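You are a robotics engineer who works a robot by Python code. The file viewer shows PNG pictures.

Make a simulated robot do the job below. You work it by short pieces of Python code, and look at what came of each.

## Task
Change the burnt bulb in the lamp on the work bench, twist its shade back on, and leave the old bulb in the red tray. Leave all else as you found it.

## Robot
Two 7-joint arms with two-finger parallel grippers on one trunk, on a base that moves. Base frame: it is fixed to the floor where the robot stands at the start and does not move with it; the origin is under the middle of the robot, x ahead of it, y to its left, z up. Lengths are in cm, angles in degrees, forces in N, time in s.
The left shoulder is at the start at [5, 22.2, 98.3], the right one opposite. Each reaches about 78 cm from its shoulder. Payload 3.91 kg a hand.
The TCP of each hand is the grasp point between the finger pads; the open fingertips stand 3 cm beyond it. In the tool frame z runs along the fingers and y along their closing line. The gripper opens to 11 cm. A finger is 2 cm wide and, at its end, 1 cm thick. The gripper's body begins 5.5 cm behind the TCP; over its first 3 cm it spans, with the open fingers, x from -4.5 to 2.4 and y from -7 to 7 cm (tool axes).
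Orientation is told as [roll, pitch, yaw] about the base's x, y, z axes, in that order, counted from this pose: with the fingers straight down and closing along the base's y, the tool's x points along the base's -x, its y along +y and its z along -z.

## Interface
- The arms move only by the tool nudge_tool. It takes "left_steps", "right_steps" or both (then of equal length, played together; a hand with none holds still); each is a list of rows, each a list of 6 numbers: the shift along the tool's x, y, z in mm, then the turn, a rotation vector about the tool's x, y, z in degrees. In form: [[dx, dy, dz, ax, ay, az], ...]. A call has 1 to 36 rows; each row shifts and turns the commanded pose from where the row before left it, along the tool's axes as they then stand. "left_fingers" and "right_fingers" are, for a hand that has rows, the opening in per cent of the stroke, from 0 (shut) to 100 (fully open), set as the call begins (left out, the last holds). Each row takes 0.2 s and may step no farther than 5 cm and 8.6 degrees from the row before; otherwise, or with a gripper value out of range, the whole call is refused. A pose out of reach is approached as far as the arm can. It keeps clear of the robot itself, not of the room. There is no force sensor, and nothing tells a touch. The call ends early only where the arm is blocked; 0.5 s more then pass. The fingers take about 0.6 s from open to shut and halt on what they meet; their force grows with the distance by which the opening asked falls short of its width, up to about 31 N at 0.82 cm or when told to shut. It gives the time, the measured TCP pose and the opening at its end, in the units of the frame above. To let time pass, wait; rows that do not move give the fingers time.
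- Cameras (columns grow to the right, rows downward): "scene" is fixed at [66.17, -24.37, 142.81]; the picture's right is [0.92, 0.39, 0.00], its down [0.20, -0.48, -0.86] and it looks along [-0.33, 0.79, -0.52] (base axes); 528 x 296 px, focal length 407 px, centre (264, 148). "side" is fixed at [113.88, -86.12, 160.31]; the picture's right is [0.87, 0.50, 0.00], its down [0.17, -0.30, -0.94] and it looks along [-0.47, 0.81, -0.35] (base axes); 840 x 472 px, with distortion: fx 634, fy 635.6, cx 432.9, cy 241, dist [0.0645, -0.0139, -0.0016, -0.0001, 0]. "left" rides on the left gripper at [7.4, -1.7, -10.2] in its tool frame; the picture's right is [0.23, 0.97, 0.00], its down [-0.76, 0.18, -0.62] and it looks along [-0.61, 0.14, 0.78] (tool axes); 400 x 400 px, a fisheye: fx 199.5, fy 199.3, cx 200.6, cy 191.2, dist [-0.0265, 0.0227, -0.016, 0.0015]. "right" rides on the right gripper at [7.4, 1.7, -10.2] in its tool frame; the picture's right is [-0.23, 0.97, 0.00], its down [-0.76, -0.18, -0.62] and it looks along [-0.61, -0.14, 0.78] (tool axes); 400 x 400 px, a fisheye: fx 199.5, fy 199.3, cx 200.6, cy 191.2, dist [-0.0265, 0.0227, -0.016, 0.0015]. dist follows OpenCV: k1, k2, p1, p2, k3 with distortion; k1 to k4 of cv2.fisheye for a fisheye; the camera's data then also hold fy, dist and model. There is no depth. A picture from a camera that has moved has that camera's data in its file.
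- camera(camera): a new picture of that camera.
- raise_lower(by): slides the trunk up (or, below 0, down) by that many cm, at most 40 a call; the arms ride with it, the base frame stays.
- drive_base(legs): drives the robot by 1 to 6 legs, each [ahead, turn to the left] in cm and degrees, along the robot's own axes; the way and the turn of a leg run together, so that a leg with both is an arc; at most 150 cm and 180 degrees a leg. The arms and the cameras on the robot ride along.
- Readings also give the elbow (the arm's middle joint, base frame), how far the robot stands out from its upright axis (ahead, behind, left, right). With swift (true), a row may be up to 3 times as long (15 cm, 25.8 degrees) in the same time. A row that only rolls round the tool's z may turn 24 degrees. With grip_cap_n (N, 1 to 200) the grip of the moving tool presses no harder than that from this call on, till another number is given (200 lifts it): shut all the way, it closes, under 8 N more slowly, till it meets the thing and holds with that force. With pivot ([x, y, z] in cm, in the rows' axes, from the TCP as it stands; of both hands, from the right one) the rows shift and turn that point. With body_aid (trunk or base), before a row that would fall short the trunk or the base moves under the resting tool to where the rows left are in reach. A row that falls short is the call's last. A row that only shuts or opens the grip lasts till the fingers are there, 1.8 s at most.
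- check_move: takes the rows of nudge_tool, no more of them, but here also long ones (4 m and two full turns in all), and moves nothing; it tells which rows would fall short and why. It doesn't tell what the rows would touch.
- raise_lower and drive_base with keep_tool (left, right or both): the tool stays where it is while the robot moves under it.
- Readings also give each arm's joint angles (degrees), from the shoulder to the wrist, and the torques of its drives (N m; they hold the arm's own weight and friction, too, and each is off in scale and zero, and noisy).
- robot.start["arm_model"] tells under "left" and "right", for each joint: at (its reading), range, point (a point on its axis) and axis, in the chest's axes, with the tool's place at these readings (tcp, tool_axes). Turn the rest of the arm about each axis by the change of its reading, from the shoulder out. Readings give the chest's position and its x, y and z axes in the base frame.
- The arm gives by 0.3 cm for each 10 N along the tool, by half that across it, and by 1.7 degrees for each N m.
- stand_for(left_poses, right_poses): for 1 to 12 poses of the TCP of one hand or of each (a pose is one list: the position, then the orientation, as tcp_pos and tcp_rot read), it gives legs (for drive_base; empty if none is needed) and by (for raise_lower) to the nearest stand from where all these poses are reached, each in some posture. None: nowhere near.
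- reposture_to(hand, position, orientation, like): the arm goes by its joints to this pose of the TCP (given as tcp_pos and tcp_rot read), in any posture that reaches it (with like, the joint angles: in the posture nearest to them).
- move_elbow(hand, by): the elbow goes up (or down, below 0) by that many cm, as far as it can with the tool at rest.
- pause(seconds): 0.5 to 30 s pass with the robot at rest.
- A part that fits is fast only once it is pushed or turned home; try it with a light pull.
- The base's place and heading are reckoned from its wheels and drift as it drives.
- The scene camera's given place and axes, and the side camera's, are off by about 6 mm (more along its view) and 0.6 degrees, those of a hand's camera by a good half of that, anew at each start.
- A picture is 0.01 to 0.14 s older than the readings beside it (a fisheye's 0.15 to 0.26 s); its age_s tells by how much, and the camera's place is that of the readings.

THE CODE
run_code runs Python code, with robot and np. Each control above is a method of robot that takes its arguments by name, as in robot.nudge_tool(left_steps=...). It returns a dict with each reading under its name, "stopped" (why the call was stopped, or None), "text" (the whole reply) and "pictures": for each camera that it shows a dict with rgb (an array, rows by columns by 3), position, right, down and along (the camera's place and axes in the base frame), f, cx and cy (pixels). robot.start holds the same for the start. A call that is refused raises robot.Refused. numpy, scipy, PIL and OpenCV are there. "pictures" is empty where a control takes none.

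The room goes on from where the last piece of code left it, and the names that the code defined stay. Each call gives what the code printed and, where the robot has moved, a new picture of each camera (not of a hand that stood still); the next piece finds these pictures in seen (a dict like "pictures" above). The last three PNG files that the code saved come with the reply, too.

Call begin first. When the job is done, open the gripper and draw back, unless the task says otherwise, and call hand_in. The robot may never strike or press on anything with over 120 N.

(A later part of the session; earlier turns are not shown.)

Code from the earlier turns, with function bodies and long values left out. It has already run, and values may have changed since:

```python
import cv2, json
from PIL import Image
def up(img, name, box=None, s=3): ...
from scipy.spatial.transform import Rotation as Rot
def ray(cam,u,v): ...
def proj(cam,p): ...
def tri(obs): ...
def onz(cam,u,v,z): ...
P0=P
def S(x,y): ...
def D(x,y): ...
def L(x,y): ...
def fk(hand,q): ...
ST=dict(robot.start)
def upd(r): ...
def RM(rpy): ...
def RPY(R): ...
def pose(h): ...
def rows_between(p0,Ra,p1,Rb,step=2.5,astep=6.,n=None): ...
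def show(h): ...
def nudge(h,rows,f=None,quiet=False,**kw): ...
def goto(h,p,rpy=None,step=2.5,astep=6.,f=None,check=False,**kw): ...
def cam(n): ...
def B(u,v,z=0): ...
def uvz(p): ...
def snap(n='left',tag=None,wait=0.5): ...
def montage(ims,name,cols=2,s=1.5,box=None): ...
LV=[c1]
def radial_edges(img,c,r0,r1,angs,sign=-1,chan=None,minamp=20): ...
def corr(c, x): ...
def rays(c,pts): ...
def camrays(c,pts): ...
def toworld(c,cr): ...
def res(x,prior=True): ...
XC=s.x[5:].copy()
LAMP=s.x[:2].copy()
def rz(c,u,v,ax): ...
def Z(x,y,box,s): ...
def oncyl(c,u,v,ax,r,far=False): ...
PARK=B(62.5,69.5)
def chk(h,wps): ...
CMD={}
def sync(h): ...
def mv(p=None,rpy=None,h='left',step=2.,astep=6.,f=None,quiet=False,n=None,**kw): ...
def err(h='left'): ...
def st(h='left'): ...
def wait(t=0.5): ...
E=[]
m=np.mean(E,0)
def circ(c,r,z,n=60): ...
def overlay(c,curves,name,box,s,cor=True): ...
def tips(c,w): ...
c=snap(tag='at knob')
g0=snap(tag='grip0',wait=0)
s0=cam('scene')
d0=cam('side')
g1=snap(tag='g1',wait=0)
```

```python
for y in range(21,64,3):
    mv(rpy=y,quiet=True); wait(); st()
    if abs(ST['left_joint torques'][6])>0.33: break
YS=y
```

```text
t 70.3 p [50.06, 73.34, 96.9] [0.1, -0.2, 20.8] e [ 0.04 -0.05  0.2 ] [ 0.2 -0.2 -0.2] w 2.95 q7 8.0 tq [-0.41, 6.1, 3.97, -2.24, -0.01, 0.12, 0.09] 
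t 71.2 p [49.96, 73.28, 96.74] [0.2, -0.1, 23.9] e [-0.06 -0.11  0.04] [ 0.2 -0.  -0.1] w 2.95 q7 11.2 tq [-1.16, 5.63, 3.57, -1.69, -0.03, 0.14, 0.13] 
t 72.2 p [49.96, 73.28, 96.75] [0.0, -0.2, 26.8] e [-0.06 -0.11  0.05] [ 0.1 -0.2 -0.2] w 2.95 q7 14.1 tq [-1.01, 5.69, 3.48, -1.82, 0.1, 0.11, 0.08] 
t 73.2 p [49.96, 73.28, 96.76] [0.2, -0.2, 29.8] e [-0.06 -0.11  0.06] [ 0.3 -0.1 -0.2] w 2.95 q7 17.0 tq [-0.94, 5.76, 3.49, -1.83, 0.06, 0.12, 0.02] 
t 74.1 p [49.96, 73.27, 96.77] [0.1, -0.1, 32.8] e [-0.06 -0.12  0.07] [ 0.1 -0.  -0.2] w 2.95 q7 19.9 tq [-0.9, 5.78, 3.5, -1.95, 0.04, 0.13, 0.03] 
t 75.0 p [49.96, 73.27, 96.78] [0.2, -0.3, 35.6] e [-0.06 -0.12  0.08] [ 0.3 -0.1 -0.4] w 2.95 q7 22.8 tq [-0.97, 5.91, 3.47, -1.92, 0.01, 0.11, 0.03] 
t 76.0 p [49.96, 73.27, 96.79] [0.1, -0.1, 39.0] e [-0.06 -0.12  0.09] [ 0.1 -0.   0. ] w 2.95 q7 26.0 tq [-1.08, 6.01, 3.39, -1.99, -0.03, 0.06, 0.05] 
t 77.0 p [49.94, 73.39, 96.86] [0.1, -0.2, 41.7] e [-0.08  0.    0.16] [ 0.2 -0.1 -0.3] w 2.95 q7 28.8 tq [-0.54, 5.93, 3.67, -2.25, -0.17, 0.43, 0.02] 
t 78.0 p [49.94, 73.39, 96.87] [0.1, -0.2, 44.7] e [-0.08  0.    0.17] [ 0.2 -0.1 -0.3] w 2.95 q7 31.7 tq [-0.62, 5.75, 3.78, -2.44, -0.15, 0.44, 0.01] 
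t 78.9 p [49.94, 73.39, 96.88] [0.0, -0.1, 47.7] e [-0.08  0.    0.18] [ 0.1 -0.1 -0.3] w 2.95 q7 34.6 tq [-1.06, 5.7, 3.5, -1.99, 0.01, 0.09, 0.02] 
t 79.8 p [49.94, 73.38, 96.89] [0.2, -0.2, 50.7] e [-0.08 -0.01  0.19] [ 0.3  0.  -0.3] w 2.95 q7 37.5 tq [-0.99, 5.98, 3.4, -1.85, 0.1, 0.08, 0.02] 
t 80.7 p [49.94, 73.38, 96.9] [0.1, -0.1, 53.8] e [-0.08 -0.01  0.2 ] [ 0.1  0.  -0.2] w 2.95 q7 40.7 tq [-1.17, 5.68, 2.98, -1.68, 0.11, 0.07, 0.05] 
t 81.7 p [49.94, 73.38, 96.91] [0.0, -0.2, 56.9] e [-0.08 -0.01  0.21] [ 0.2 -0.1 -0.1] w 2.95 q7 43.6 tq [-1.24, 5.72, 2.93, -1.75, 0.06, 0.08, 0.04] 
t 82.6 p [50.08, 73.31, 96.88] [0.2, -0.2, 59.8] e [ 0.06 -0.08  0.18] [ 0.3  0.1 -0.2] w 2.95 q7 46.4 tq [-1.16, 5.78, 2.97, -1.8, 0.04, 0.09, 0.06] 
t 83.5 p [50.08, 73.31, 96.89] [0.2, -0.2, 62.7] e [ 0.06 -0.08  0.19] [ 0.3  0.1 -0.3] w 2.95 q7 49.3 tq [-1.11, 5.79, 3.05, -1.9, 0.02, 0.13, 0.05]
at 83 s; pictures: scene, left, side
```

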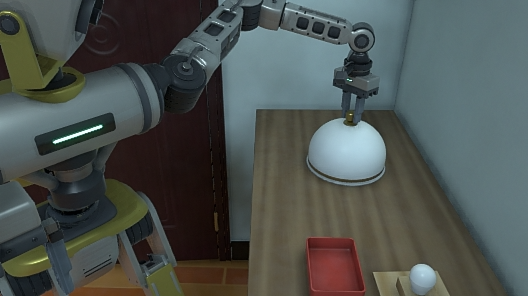

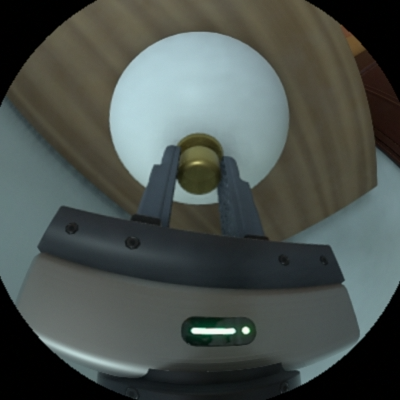

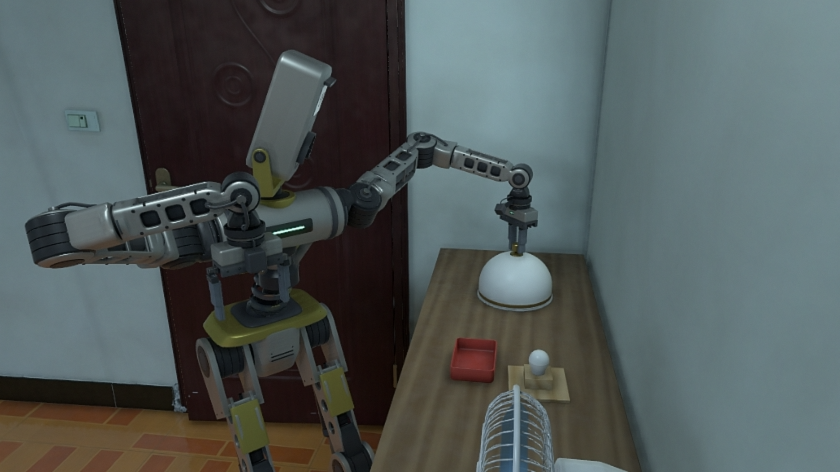

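```python
for z in (96.8,96.9,97.0,97.1,97.2):
    mv([*LAMP,z],quiet=True); wait(); st()
```

```text
t 84.3 p [50.08, 73.31, 96.89] [0.2, -0.2, 62.8] e [ 0.06 -0.08  0.09] [ 0.3  0.1 -0.2] w 2.95 q7 49.4 tq [-0.88, 6.06, 3.41, -2.08, -0.04, 0.11, 0.04] 
t 85.2 p [50.08, 73.31, 96.89] [0.2, -0.2, 62.8] e [ 0.06 -0.08 -0.01] [ 0.3  0.1 -0.2] w 2.95 q7 49.4 tq [-0.1, 6.68, 4.24, -2.57, -0.32, 0.64, 0.03] 
t 86.2 p [50.08, 73.31, 96.89] [0.2, -0.2, 62.8] e [ 0.06 -0.08 -0.11] [ 0.3  0.1 -0.2] w 2.95 q7 49.5 tq [-0.04, 7.1, 4.56, -3.05, -0.12, 0.28, -0.05] 
t 87.2 p [50.08, 73.32, 96.89] [0.2, -0.2, 62.8] e [ 0.06 -0.07 -0.21] [ 0.3  0.1 -0.2] w 2.95 q7 49.5 tq [0.21, 7.47, 5.18, -3.72, -0.25, 0.24, -0.04] 
t 88.0 p [50.09, 73.32, 96.9] [0.2, -0.1, 62.8] e [ 0.07 -0.07 -0.3 ] [ 0.2  0.1 -0.2] w 2.95 q7 49.5 tq [0.2, 7.85, 5.16, -3.47, -0.23, 0.3, -0.03]
at 88 s; pictures: scene, side
```

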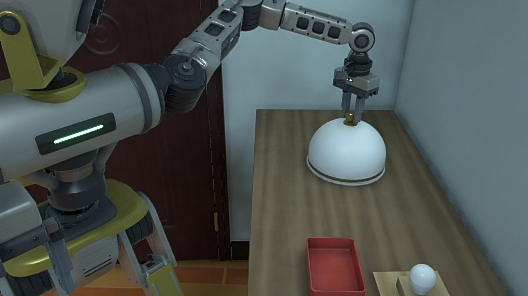

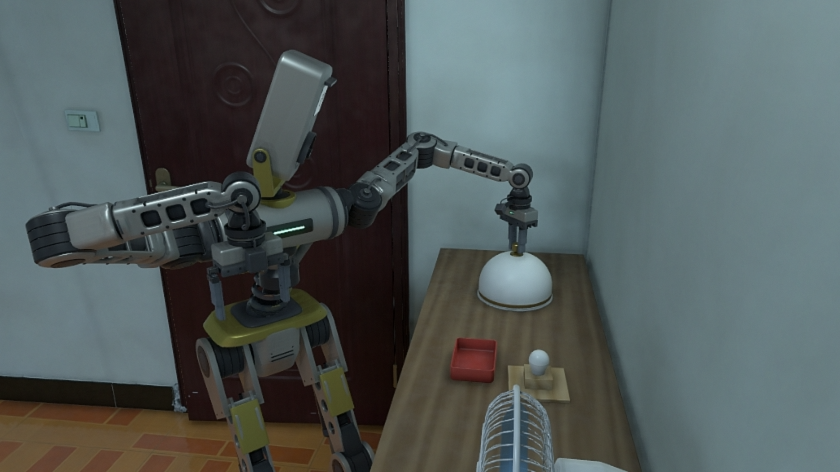

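```python
PIT=1.2/360
for y in range(69,160,6):
    mv([*LAMP,96.7+PIT*y+0.27],y,quiet=True); wait(); st()
    if abs(ST['left_joint torques'][6])>0.33: break
YS=y
```

```text
t 89.2 p [50.09, 73.42, 97.03] [0.1, -0.2, 68.7] e [ 0.07  0.03 -0.17] [ 0.2  0.  -0.3] w 2.95 q7 55.1 tq [0.55, 8.64, 4.88, -3.1, -0.25, 0.16, 0.04] 
t 90.3 p [50.09, 73.45, 96.95] [0.1, -0.1, 74.8] e [ 0.07  0.06 -0.27] [ 0.1  0.1 -0.2] w 2.95 q7 60.9 tq [0.85, 8.28, 5.44, -3.51, -0.06, 0.15, -0.04] 
t 91.5 p [50.09, 73.48, 96.96] [0.2, 0.0, 81.0] e [ 0.07  0.09 -0.28] [ 0.   0.2 -0. ] w 2.95 q7 66.8 tq [0.48, 8.57, 5.47, -3.49, -0.04, 0.14, -0.02] 
t 92.6 p [50.07, 73.46, 96.95] [0.1, -0.1, 86.9] e [ 0.05  0.07 -0.31] [ 0.1  0.1 -0.1] w 2.95 q7 72.7 tq [0.62, 8.19, 5.32, -3.5, 0.03, 0.17, -0.02] 
t 93.8 p [50.12, 73.42, 97.06] [0.0, 0.1, 92.8] e [ 0.1   0.03 -0.22] [-0.1 -0.  -0.2] w 2.95 q7 78.6 tq [0.77, 8.95, 5.27, -3.74, -0.1, 0.15, -0.06] 
t 95.2 p [50.08, 73.43, 97.09] [-0.1, -0.1, 98.8] e [ 0.06  0.04 -0.21] [ 0.1 -0.1 -0.2] w 2.95 q7 84.5 tq [0.42, 8.78, 5.23, -3.75, -0.12, 0.16, -0.05] 
t 96.3 p [50.09, 73.49, 97.0] [0.0, -0.1, 104.8] e [ 0.07  0.1  -0.32] [ 0.1  0.  -0.2] w 2.95 q7 90.2 tq [0.4, 8.88, 5.35, -4.08, -0.04, 0.1, -0.07] 
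t 97.5 p [50.14, 73.37, 97.03] [0.2, 0.0, 110.9] e [ 0.12 -0.02 -0.31] [-0.1  0.2 -0.1] w 2.95 q7 96.1 tq [0.88, 9.04, 5.26, -3.89, -0.04, 0.14, -0.05] 
t 98.7 p [50.1, 73.41, 97.01] [0.0, 0.0, 116.8] e [ 0.08  0.02 -0.35] [ 0.   0.  -0.2] w 2.95 q7 101.8 tq [0.98, 9.58, 5.23, -4.07, -0.04, 0.14, -0.04] 
t 99.9 p [50.12, 73.37, 97.03] [0.1, 0.1, 122.8] e [ 0.1  -0.02 -0.35] [-0.1  0.  -0.2] w 2.95 q7 107.6 tq [0.78, 9.8, 5.23, -4.07, -0.02, 0.14, -0.04] 
t 101.1 p [50.01, 73.46, 97.1] [-0.3, 0.2, 128.8] e [-0.01  0.07 -0.3 ] [ 0.  -0.4 -0.2] w 2.95 q7 113.3 tq [0.57, 9.38, 5.19, -4.19, -0.02, 0.18, -0.03] 
t 102.4 p [50.05, 73.53, 97.09] [-0.2, 0.3, 134.9] e [ 0.03  0.14 -0.33] [-0.1 -0.4 -0.1] w 2.95 q7 119.2 tq [0.91, 9.6, 5.07, -4.2, -0.02, 0.17, -0.04] 
t 103.6 p [50.16, 73.51, 97.03] [0.1, 0.0, 141.0] e [ 0.14  0.12 -0.41] [-0.1  0.1  0. ] w 2.95 q7 124.8 tq [1.17, 9.79, 5.1, -4.38, -0.02, 0.16, -0.05] 
t 104.7 p [50.04, 73.45, 97.16] [0.0, -0.4, 146.9] e [ 0.02  0.06 -0.3 ] [ 0.2  0.3 -0.1] w 2.95 q7 130.9 tq [1.02, 9.9, 5.1, -4.44, -0.06, 0.15, -0.04] 
t 106.1 p [50.14, 73.49, 97.22] [-0.2, 0.0, 153.1] e [ 0.12  0.1  -0.26] [ 0.2 -0.1  0.1] w 2.95 q7 136.7 tq [0.95, 10.28, 5.02, -4.54, -0.04, 0.17, -0.02] 
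t 107.4 p [50.13, 73.47, 97.23] [0.0, -0.1, 159.0] e [ 0.11  0.08 -0.27] [ 0.   0.1 -0. ] w 2.95 q7 142.4 tq [1.26, 10.76, 4.98, -4.57, -0.06, 0.17, -0.04]
at 107 s; pictures: scene, left, side
```

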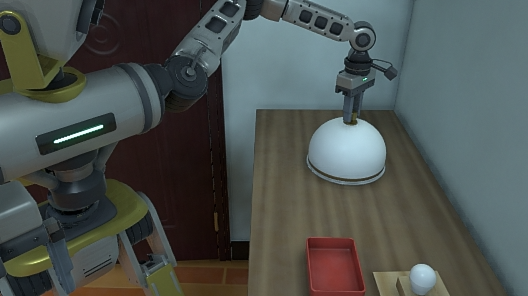

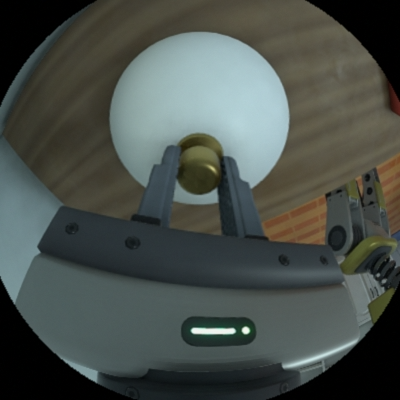

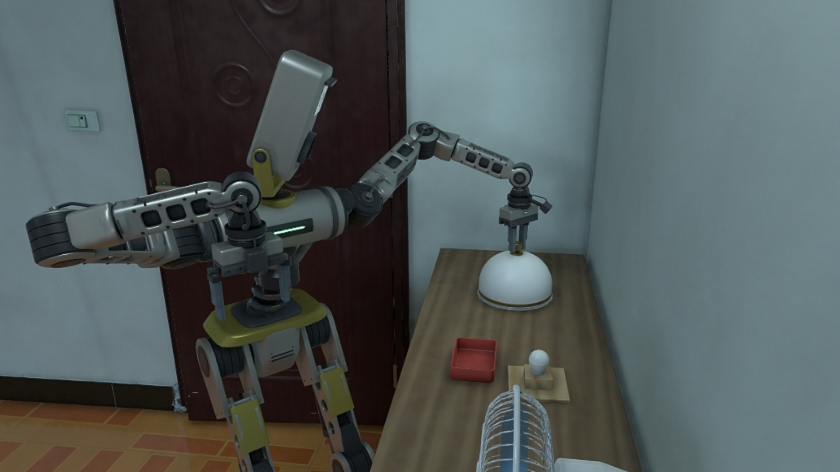

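```python
z0=CMD['left'][0][2]
for dz in (0.08,0.16):
    mv([*LAMP,z0+dz],quiet=True); wait(); st()
s1=cam('scene'); d1=cam('side')
montage([s0,s1],'a.png',2,6,(295,100,400,195))
montage([d0,d1],'b.png',2,6,(465,230,565,320))
```

```text
t 108.3 p [50.07, 73.5, 97.2] [0.0, -0.1, 159.0] e [ 0.05  0.11 -0.38] [ 0.   0.1 -0. ] w 2.95 q7 142.4 tq [0.81, 10.07, 5.02, -4.55, -0.05, 0.16, -0.03] 
t 109.1 p [50.07, 73.49, 97.19] [0.0, -0.1, 159.0] e [ 0.05  0.1  -0.47] [ 0.   0.1 -0. ] w 2.95 q7 142.4 tq [0.96, 10.35, 4.94, -4.6, -0.05, 0.14, -0.02]
at 109 s; pictures: scene, side, a.png, b.png
```

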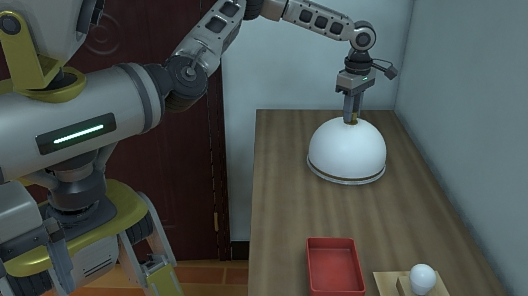

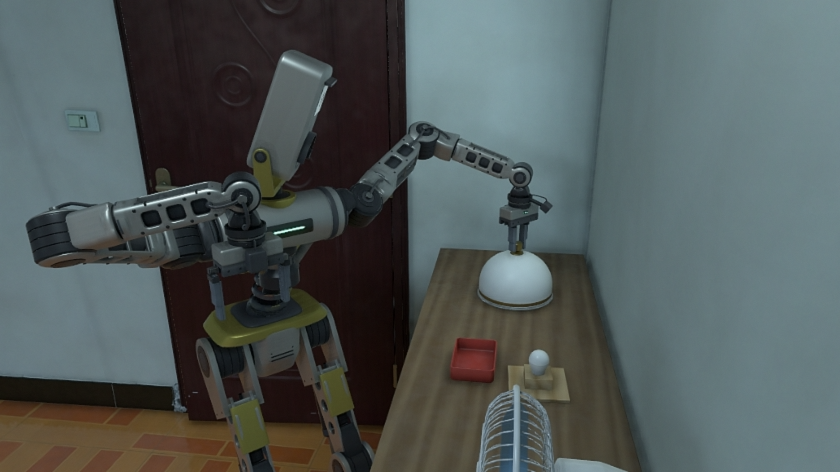

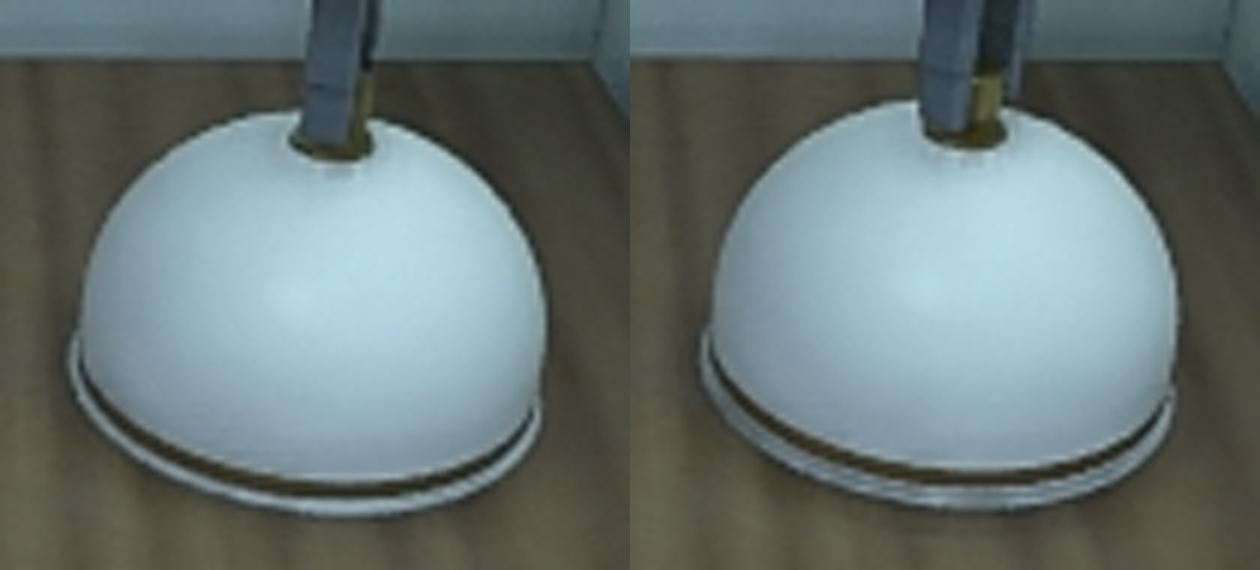

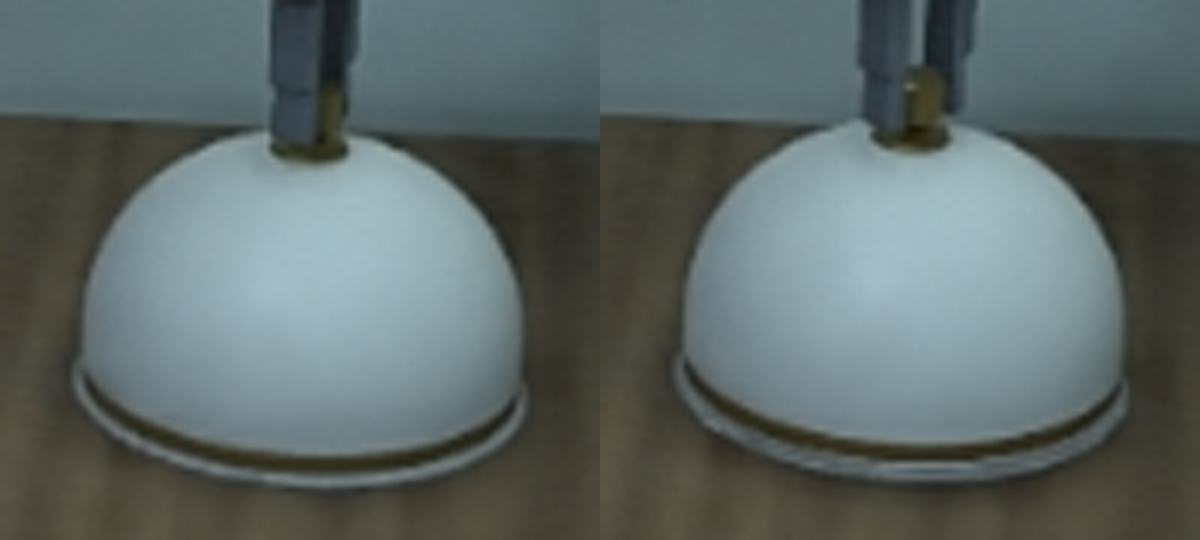

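```python
import matplotlib; matplotlib.use('Agg'); import matplotlib.pyplot as plt
fig,ax=plt.subplots(1,2,figsize=(13,5))
for im,l in((P0['scene'],'start'),(s0,'grip'),(s1,'now')): ax[0].plot(range(172,194),im['rgb'][172:194,347:355,2].mean(1),'.-',label=l)
for im,l in((P0['side'],'start'),(d0,'grip'),(d1,'now')): ax[1].plot(range(297,319),im['rgb'][297:319,513:521,2].mean(1),'.-',label=l)
ax[0].legend();ax[0].grid();ax[1].grid();plt.savefig('a.png')
def jac(h='left',q=None):
    q=np.array(ST[h+'_joint angles'] if q is None else q,float); p,R,_=fk(h,q); J=np.zeros((6,7))
    C=np.array(ST['chest axes']).T
    for i in range(7):
        q2=q.copy();q2[i]+=0.01;p2,R2,_=fk(h,q2)
        J[:3,i]=C@(p2-p)/100/np.radians(0.01); J[3:,i]=C@Rot.from_matrix(R2@R.T).as_rotvec()/np.radians(0.01)
    return J
print(ST['left_joint angles'],ST['left_elbow'],ST['chest position']);print(jac())
```

```text
Traceback (most recent call last):
  File "code21", line 2, in <module>
    import matplotlib; matplotlib.use('Agg'); import matplotlib.pyplot as plt
    ^^^^^^^^^^^^^^^^^
ModuleNotFoundError: No module named 'matplotlib'
at 109 s; pictures: none, as the robot has not moved
```

```python
for im,l in((P0['scene'],'start'),(s0,'grip'),(s1,'now')): print(l,im['rgb'][174:192,347:355,2].mean(1).round().astype(int))
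for im,l in((P0['side'],'start'),(d0,'grip'),(d1,'now')): print(l,im['rgb'][299:317,513:521,2].mean(1).round().astype(int))
def jac(h='left',q=None):
    q=np.array(ST[h+'_joint angles'] if q is None else q,float); p,R,_=fk(h,q); J=np.zeros((6,7))
    C=np.array(ST['chest axes']).T
    for i in range(7):
        q2=q.copy();q2[i]+=0.01;p2,R2,_=fk(h,q2)
        J[:3,i]=C@(p2-p)/100/np.radians(0.01); J[3:,i]=C@Rot.from_matrix(R2@R.T).as_rotvec()/np.radians(0.01)
    return J
print(ST['left_joint angles'],ST['left_elbow'],ST['chest position']);print(jac())
wait(1);st()
```

```text
start [172 168 165 162 162 167  95  44  43 134 178 133  69  70  72  74  74  75]
grip [171 168 165 161 162 167  95  44  43 134 177 133  68  70  71  73  73  75]
now [169 168 166 170 100  43  45 122 126 137 103  57  60  66  66  69  74  74]
start [144 141 138 136 134 133 117  50  32  49 101 125  65  51  54  55  60  61]
grip [144 141 138 136 134 132 116  50  32  49 100 122  63  52  54  55  59  61]
now [143 140 139 139 125  60  32  38 120 100 105  54  41  48  51  55  59  60]
[40.2, 123.3, -69.5, 84.1, 118.7, -70.9, 142.4] [24.18, 63.88, 125.02] [9.56, 17.98, 113.21]
[[ 0.15 -0.19  0.3  -0.02  0.05  0.18  0.  ]
 [-0.06  0.29 -0.11 -0.33 -0.17  0.05 -0.  ]
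 [ 0.11  0.34  0.25 -0.14 -0.   -0.    0.  ]
 [-0.38  0.71  0.01 -0.41 -0.91  0.29  0.  ]
 [-0.92 -0.29 -0.91  0.38 -0.27 -0.96 -0.  ]
 [ 0.    0.65 -0.42 -0.83  0.33 -0.    1.  ]]
t 110.1 p [50.07, 73.49, 97.19] [0.0, -0.1, 159.0] e [ 0.05  0.1  -0.47] [ 0.   0.1 -0. ] w 2.95 q7 142.4 tq [0.92, 10.52, 5.01, -4.56, -0.04, 0.17, -0.02]
at 110 s; pictures: scene, side
```

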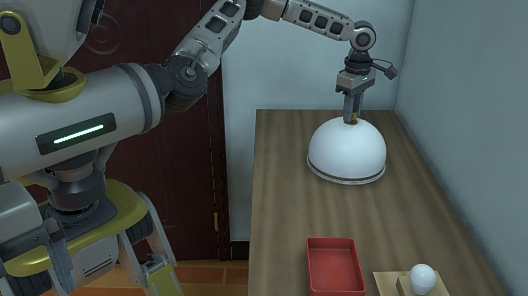

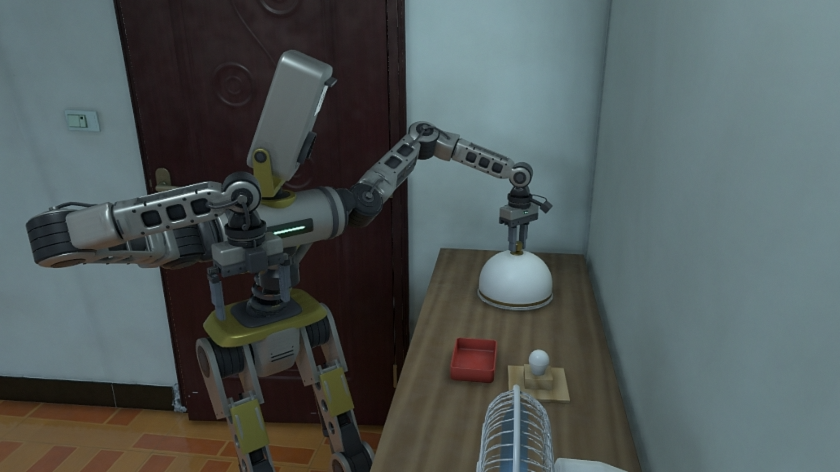

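```python
mv(rpy=69,astep=3); wait(); st()
for z in (97.4,97.2,97.05,96.93):
    mv([*LAMP,z],quiet=True); wait(); st()
def prof():
    s=cam('scene'); d=cam('side')
    print(' scene',s['rgb'][170:190,347:355,2].mean(1).round().astype(int)); print(' side ',d['rgb'][295:315,513:521,2].mean(1).round().astype(int)); return s,d
for im in (s0,): print(' scene0',im['rgb'][170:190,347:355,2].mean(1).round().astype(int))
for im in (d0,): print(' side0 ',im['rgb'][295:315,513:521,2].mean(1).round().astype(int))
s2,d2=prof()
montage([s0,s2],'a.png',2,6,(295,100,400,195))
```

```text
t 116.4 p [50.17, 73.36, 97.29] [-0.1, 0.3, 69.1] e [ 0.15 -0.03 -0.37] [-0.3  0.   0.1] w 2.95 q7 55.2 tq [1.06, 8.93, 5.29, -3.38, -0.02, 0.22, -0.02] 
t 117.0 p [50.18, 73.41, 97.34] [-0.2, 0.0, 69.3] e [ 0.16  0.02 -0.32] [-0.1 -0.2  0.3] w 2.95 q7 55.3 tq [0.11, 8.22, 5.48, -3.47, -0.01, 0.16, -0.01] 
t 118.0 p [50.16, 73.46, 97.15] [-0.2, 0.0, 69.3] e [ 0.14  0.07 -0.25] [-0.1 -0.2  0.3] w 2.95 q7 55.4 tq [0.5, 8.37, 5.51, -3.43, -0.01, 0.15, -0.02] 
t 118.9 p [50.02, 73.36, 97.1] [-0.1, 0.0, 69.3] e [-0.   -0.03 -0.1 ] [-0.  -0.1  0.3] w 2.95 q7 55.4 tq [0.05, 8.14, 4.99, -3.44, -0.08, 0.07, -0.04] 
t 119.9 p [50.04, 73.34, 97.08] [0.0, -0.1, 69.2] e [ 0.02 -0.05  0.03] [ 0.1 -0.   0.2] w 2.95 q7 55.5 tq [0.38, 7.53, 4.36, -3.42, 0.15, 0.2, -0.16] 
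t 120.7 p [50.04, 73.34, 97.08] [0.0, -0.1, 69.2] e [ 0.02 -0.05  0.15] [ 0.1 -0.   0.2] w 2.95 q7 55.5 tq [-0.28, 7.16, 3.9, -2.74, -0.01, 0.19, -0.06] 
 scene0 [186 184 179 174 171 168 165 161 162 167  95  44  43 134 177 133  68  70  71  73]
 side0  [158 156 151 148 144 141 138 136 134 132 116  50  32  49 100 122  63  52  54  55]
 scene [182 179 175 171 169 164 162 157 157  94  43  39 108 136 153 104  63  65  70  72]
 side  [156 154 150 147 143 141 138 136 136 119  58  30  37  91  98 103  58  51  53  55]
at 121 s; pictures: scene, left, side, a.png
```

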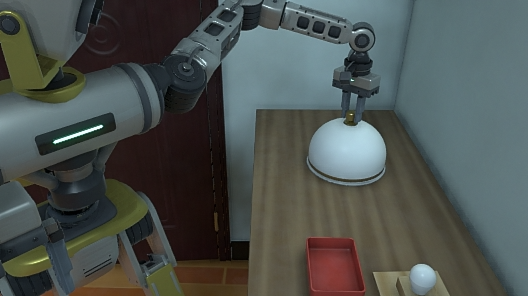

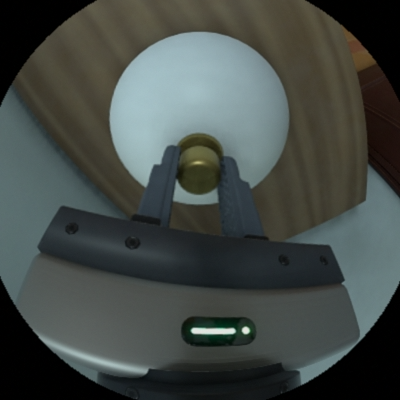

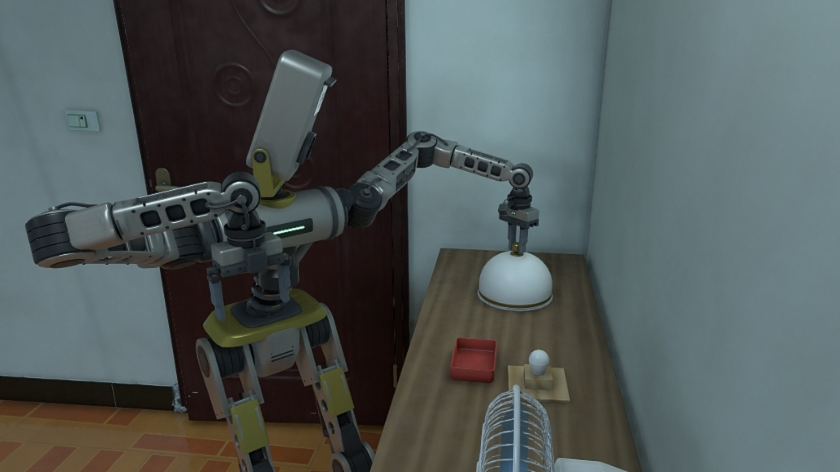

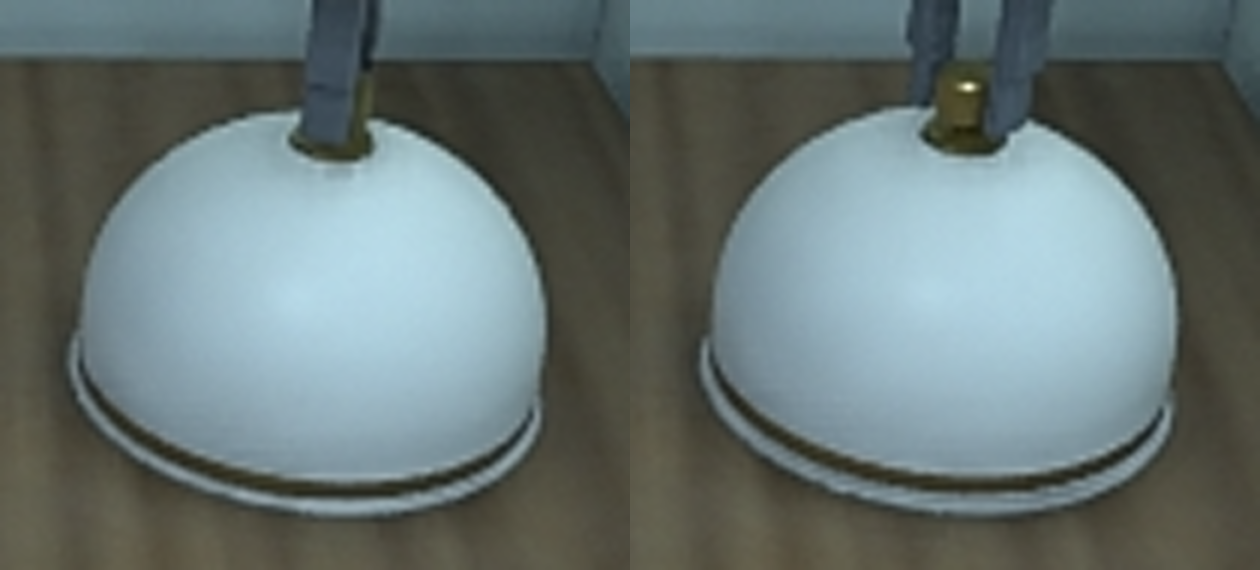

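```python
LOG=[]
_upd=upd
def upd(r):
    _upd(r)
    if 'left_joint torques' in r: LOG.append({k:r[k] for k in r if k.startswith('left') or k in('time_s',)})
    return r
def edges():
    s=cam('scene'); v=s['rgb'][168:192,346:356,2].astype(float).mean(1)
    i=np.where(v<105)[0][0]; band=168+i-1+(v[i-1]-105)/(v[i-1]-v[i])
    j=np.where(v>100)[0][-1]; plate=168+j+(v[j]-100)/(v[j]-v[j+1])
    return round(band,2),round(plate,2)
mv([*LAMP,96.83],quiet=True); wait(); st(); print(edges())
for y in range(75,178,6):
    mv([*LAMP,96.83+PIT*(y-69)],y,quiet=True); wait(); st(); print('   ',edges())
    if abs(ST['left_joint torques'][6])>0.33: break
YS=y
```

```text
t 121.5 p [50.04, 73.34, 97.08] [0.0, -0.1, 69.2] e [ 0.02 -0.05  0.25] [ 0.1 -0.   0.2] w 2.95 q7 55.4 tq [-0.73, 6.54, 3.42, -2.22, 0.0, 0.13, -0.01] 
(np.float64(178.81), np.float64(185.13))
t 122.9 p [50.05, 73.34, 97.1] [0.0, -0.1, 75.1] e [ 0.03 -0.05  0.25] [ 0.1 -0.   0.1] w 2.95 q7 61.2 tq [-0.9, 6.43, 3.44, -2.08, 0.08, 0.09, 0.05] 
    (np.float64(178.74), np.float64(184.97))
t 123.9 p [50.04, 73.33, 97.11] [0.1, 0.0, 80.8] e [ 0.02 -0.06  0.24] [ 0.   0.1 -0.2] w 2.95 q7 66.8 tq [-0.75, 6.54, 3.34, -2.2, 0.05, 0.18, 0.08] 
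    (np.float64(178.68), np.float64(184.98))
t 124.9 p [50.03, 73.45, 97.1] [0.0, -0.2, 86.7] e [0.01 0.06 0.21] [ 0.2 -0.  -0.3] w 2.95 q7 72.6 tq [-1.03, 6.53, 3.35, -2.2, 0.07, 0.06, 0.12] 
    (np.float64(178.69), np.float64(184.98))
t 126.2 p [50.03, 73.44, 97.1] [0.1, -0.1, 93.0] e [0.01 0.05 0.19] [0.1 0.1 0. ] w 2.95 q7 78.6 tq [-0.71, 6.67, 3.35, -2.15, 0.2, 0.11, 0.08] 
    (np.float64(178.7), np.float64(184.99))
t 127.4 p [50.04, 73.44, 97.1] [0.1, 0.0, 98.7] e [0.02 0.05 0.17] [-0.   0.1 -0.3] w 2.95 q7 84.2 tq [-0.81, 6.68, 3.29, -2.2, 0.2, 0.1, 0.1] 
    (np.float64(178.72), np.float64(184.98))
t 128.4 p [50.04, 73.44, 97.1] [0.1, 0.0, 105.2] e [0.02 0.05 0.15] [-0.   0.1  0.2] w 2.95 q7 90.5 tq [-0.4, 7.43, 3.79, -2.82, 0.08, 0.06, -0.09] 
    (np.float64(178.7), np.float64(184.98))
t 129.5 p [50.04, 73.45, 97.1] [0.0, -0.1, 110.8] e [0.02 0.06 0.13] [ 0.1  0.  -0.2] w 2.95 q7 96.0 tq [-0.16, 7.55, 3.76, -2.8, -0.03, 0.09, -0.05] 
    (np.float64(178.69), np.float64(184.98))
t 130.5 p [50.05, 73.45, 97.1] [-0.1, 0.0, 116.8] e [0.03 0.06 0.11] [ 0.  -0.1 -0.2] w 2.95 q7 101.9 tq [-0.12, 7.75, 3.8, -2.9, -0.09, 0.11, 0.01] 
    (np.float64(178.71), np.float64(184.98))
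t 131.7 p [50.06, 73.45, 97.1] [0.0, 0.0, 123.0] e [0.04 0.06 0.09] [0. 0. 0.] w 2.95 q7 107.6 tq [-0.22, 7.96, 3.73, -2.84, -0.13, 0.18, 0.01] 
    (np.float64(178.72), np.float64(184.98))
t 132.8 p [50.06, 73.45, 97.1] [0.1, -0.1, 128.8] e [0.04 0.06 0.07] [ 0.   0.1 -0.2] w 2.95 q7 114.0 tq [-0.72, 7.69, 3.76, -2.49, -0.08, 0.15, 0.0] 
    (np.float64(178.72), np.float64(185.04))
t 133.9 p [50.06, 73.45, 97.1] [0.0, -0.1, 134.8] e [0.04 0.06 0.05] [ 0.1  0.1 -0.2] w 2.95 q7 119.7 tq [-0.11, 7.84, 3.75, -2.86, -0.03, 0.14, -0.03] 
    (np.float64(178.73), np.float64(185.03))
t 135.0 p [50.06, 73.46, 97.13] [0.0, -0.2, 140.8] e [0.04 0.07 0.06] [ 0.1  0.2 -0.2] w 2.95 q7 125.4 tq [0.22, 8.16, 4.09, -3.36, -0.04, 0.15, -0.05] 
    (np.float64(178.61), np.float64(184.99))
t 136.1 p [50.08, 73.48, 97.15] [0.1, 0.0, 146.9] e [0.06 0.09 0.06] [-0.1  0.1 -0.1] w 2.95 q7 131.3 tq [0.14, 8.23, 4.03, -3.25, -0.06, 0.17, -0.06] 
    (np.float64(178.54), np.float64(185.0))
t 137.3 p [50.02, 73.3, 97.07] [-0.1, 0.0, 153.0] e [-0.   -0.09 -0.04] [ 0.1 -0.   0. ] w 2.95 q7 137.1 tq [0.05, 8.19, 4.01, -3.38, -0.05, 0.16, -0.06] 
    (np.float64(178.52), np.float64(184.99))
t 138.5 p [50.02, 73.31, 97.07] [0.0, -0.1, 158.9] e [-0.   -0.08 -0.06] [ 0.   0.1 -0.1] w 2.95 q7 142.8 tq [0.16, 8.31, 4.02, -3.47, -0.06, 0.15, -0.05] 
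    (np.float64(178.52), np.float64(184.99))
t 139.8 p [49.99, 73.28, 97.04] [-0.1, 0.0, 164.9] e [-0.03 -0.11 -0.11] [ 0.1 -0.  -0.1] w 2.95 q7 148.7 tq [-0.26, 8.29, 3.92, -3.6, -0.02, 0.14, -0.06] 
    (np.float64(178.64), np.float64(184.97))
t 141.0 p [50.01, 73.29, 97.07] [-0.1, 0.1, 170.9] e [-0.01 -0.1  -0.1 ] [ 0.1 -0.1 -0.1] w 2.95 q7 154.4 tq [0.3, 8.87, 3.91, -3.55, -0.05, 0.16, -0.05] 
    (np.float64(178.54), np.float64(184.99))
t 142.2 p [50.03, 73.31, 97.13] [0.0, 0.0, 176.9] e [ 0.01 -0.08 -0.06] [ 0.   0.  -0.1] w 2.95 q7 160.0 tq [0.31, 9.06, 3.9, -3.55, -0.06, 0.14, -0.06] 
    (np.float64(178.48), np.float64(184.95))
at 142 s; pictures: scene, left, side
```

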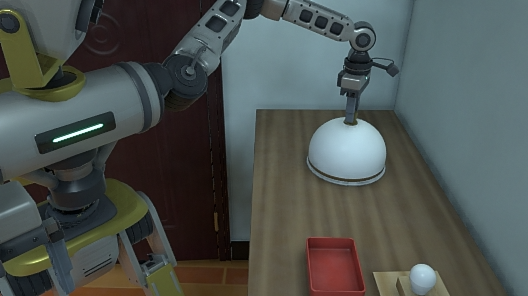

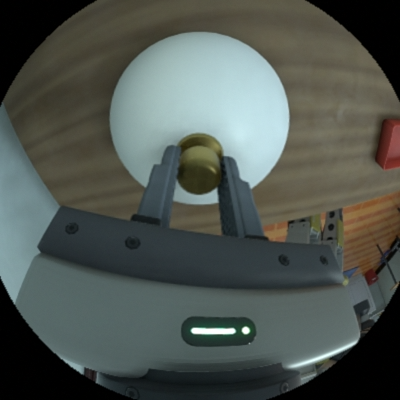

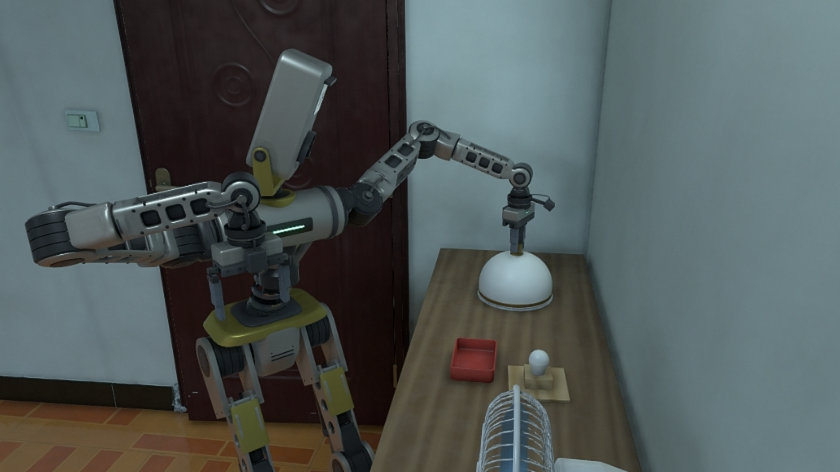

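```python
for z in (97.5,97.9,98.6):
    mv([*LAMP,z],quiet=True); wait(); st(); e=edges(); print('   ',e)
    if e[1]<184.3: print('plate rises'); break
s3=cam('scene');d3=cam('side')
montage([s0,s3],'a.png',2,6,(295,100,400,195))
```

```text
t 143.1 p [50.0, 73.37, 97.44] [0.0, 0.0, 176.9] e [-0.02 -0.02 -0.06] [ 0.   0.  -0.1] w 2.95 q7 159.9 tq [0.16, 8.84, 3.93, -3.6, -0.05, 0.17, -0.01] 
    (np.float64(177.49), np.float64(185.27))
t 144.3 p [50.16, 73.48, 97.76] [0.0, 0.0, 176.9] e [ 0.14  0.09 -0.14] [ 0.   0.  -0.1] w 2.95 q7 159.9 tq [0.41, 8.67, 3.98, -3.79, -0.06, 0.15, -0.04] 
    (np.float64(176.38), np.float64(185.23))
t 145.4 p [50.2, 73.41, 98.72] [0.0, 0.0, 176.9] e [0.18 0.02 0.12] [ 0.   0.  -0.1] w 2.95 q7 159.9 tq [0.18, 8.8, 3.97, -3.68, -0.06, 0.16, -0.04] 
    (np.float64(173.74), np.float64(185.25))
at 145 s; pictures: scene, left, side, a.png
```

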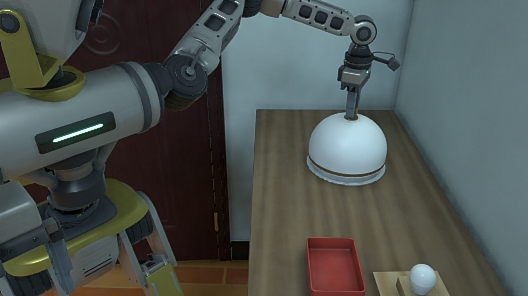

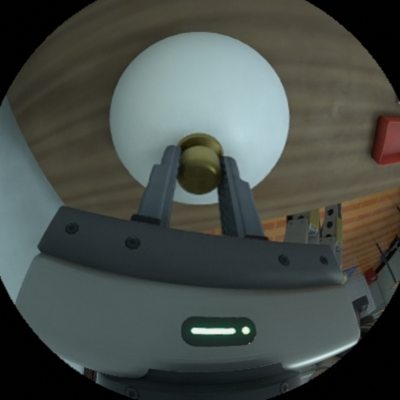

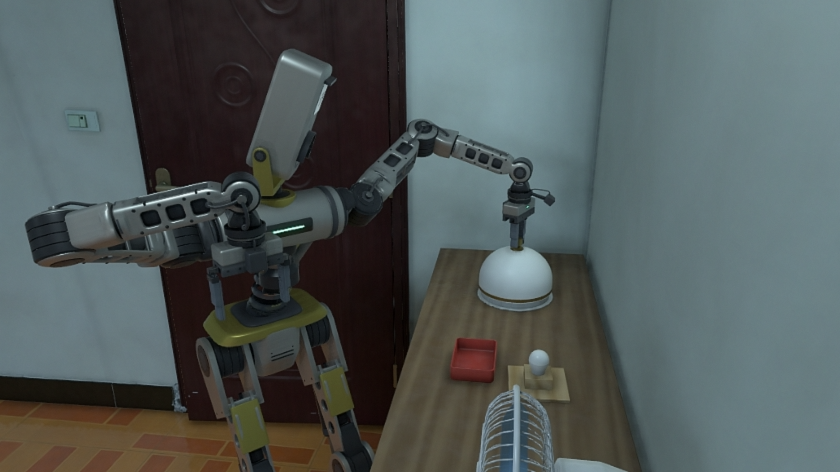

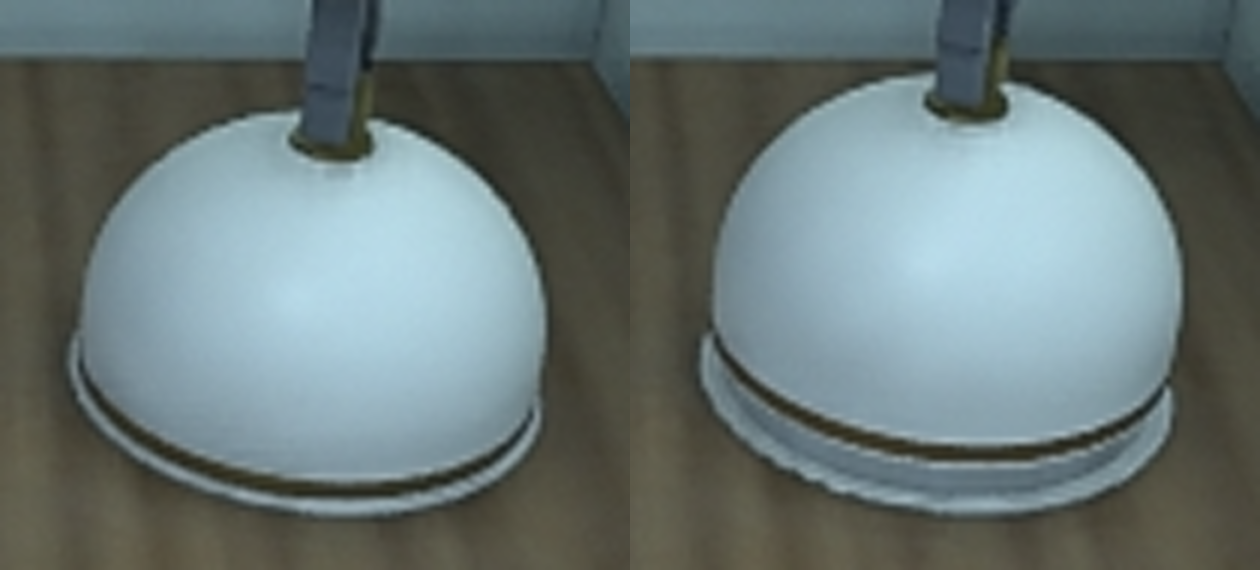

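```python
mv([*LAMP,102],step=1); print(edges())
mv([*LAMP,111],90,step=1,astep=6); wait(); st()
s4=cam('scene');d4=cam('side')
up(s4['rgb'],'a.png',(285,60,415,200),7)
up(d4['rgb'],'b.png',(455,190,575,320),7)
```

```text
t 146.5 p [50.07, 73.28, 102.01] [0.0, 0.0, 176.9] e [ 0.05 -0.11  0.01] [ 0.   0.  -0.1] w 2.95 q7 159.3 tq [-0.21, 9.14, 3.99, -4.09, 0.05, 0.13, -0.08] 
(np.float64(168.09), np.float64(185.17))
t 149.9 p [50.05, 73.48, 111.05] [-0.1, 0.0, 90.2] e [0.03 0.09 0.05] [ 0.  -0.1  0.2] w 2.95 q7 74.3 tq [0.05, 8.44, 4.03, -2.37, 0.08, 0.09, 0.04] 
t 150.4 p [50.0, 73.46, 110.92] [-0.1, 0.1, 90.2] e [-0.02  0.07 -0.08] [-0.1 -0.1  0.2] w 2.95 q7 74.2 tq [-0.66, 7.79, 4.25, -2.84, -0.07, 0.14, -0.02]
at 150 s; pictures: scene, left, side, a.png, b.png
```

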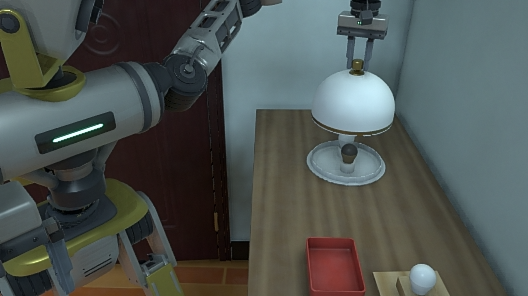

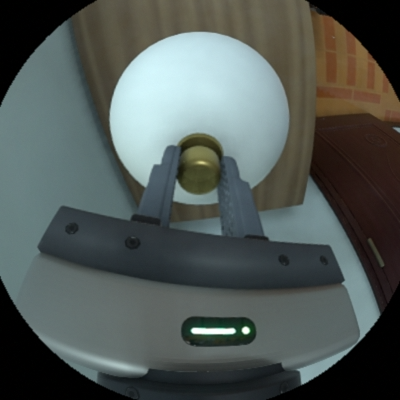

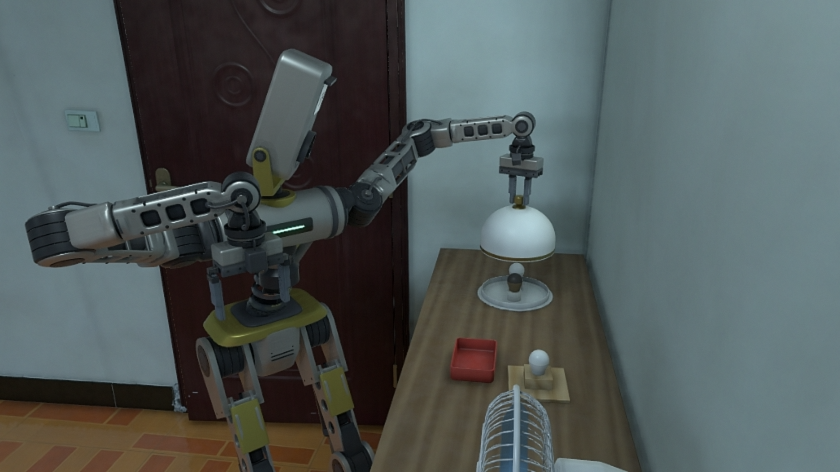

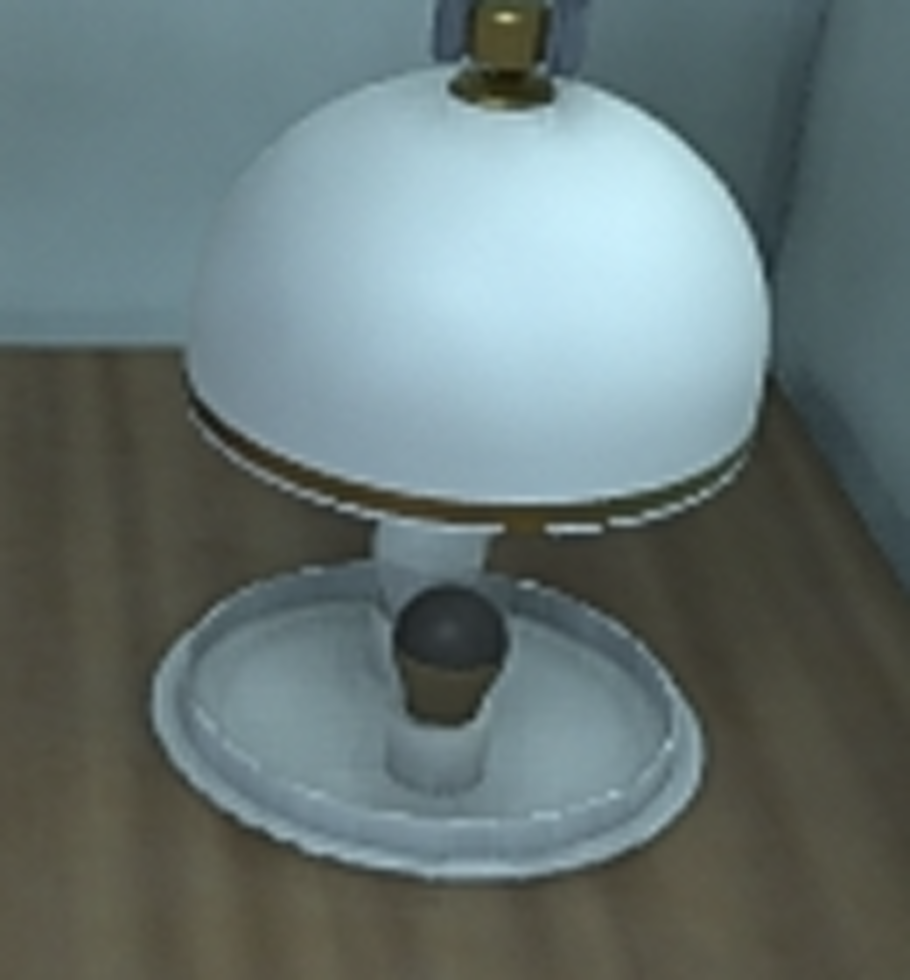

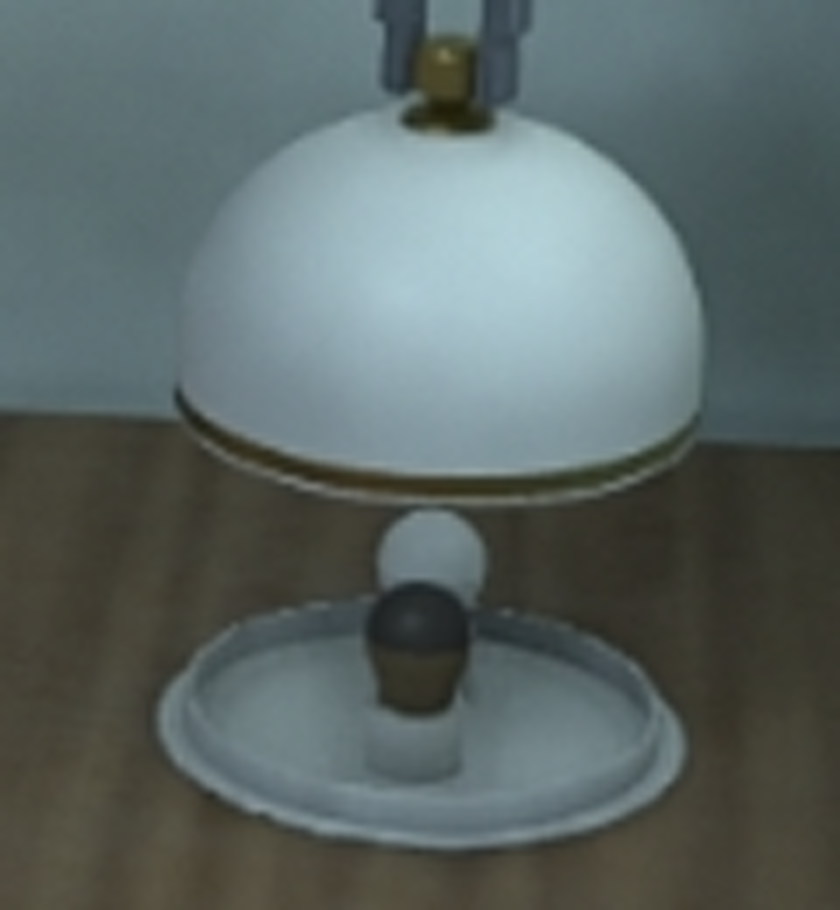

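```python
c=snap(wait=0); cc=corr(c,XC)
for uv in [(303,205),(313,130),(313,30),(140,222)]: print(uvz(onz(cc,*uv,80)))
c=corr(LV[0],XC)
for uv in [(374,104),(330,48),(266,229),(100,166)]: print(uvz(onz(c,*uv,80)))
mv([*PARK[:2],110],90,step=1.5); wait(); st()
```

```text
[48.3  84.19 80.  ]
[48.9  59.17 80.  ]
[48.58 34.91 80.  ]
[100.02  82.28  80.  ]
[48.89 83.38 80.  ]
[49.35 64.   80.  ]
[97.24 84.56 80.  ]
[99.5  34.61 80.  ]
t 154.2 p [30.26, 88.44, 109.93] [-0.1, 0.1, 90.2] e [ 0.04 -0.01 -0.07] [-0.1 -0.1  0.2] w 2.95 q7 33.6 tq [-7.08, 5.38, 3.24, -2.25, -0.09, 0.2, -0.09] 
t 154.7 p [30.31, 88.43, 109.92] [-0.1, 0.1, 90.2] e [ 0.09 -0.02 -0.08] [-0.1 -0.1  0.2] w 2.95 q7 33.6 tq [-7.53, 5.67, 3.43, -1.91, -0.01, 0.13, 0.0]
at 155 s; pictures: scene, left, side
```

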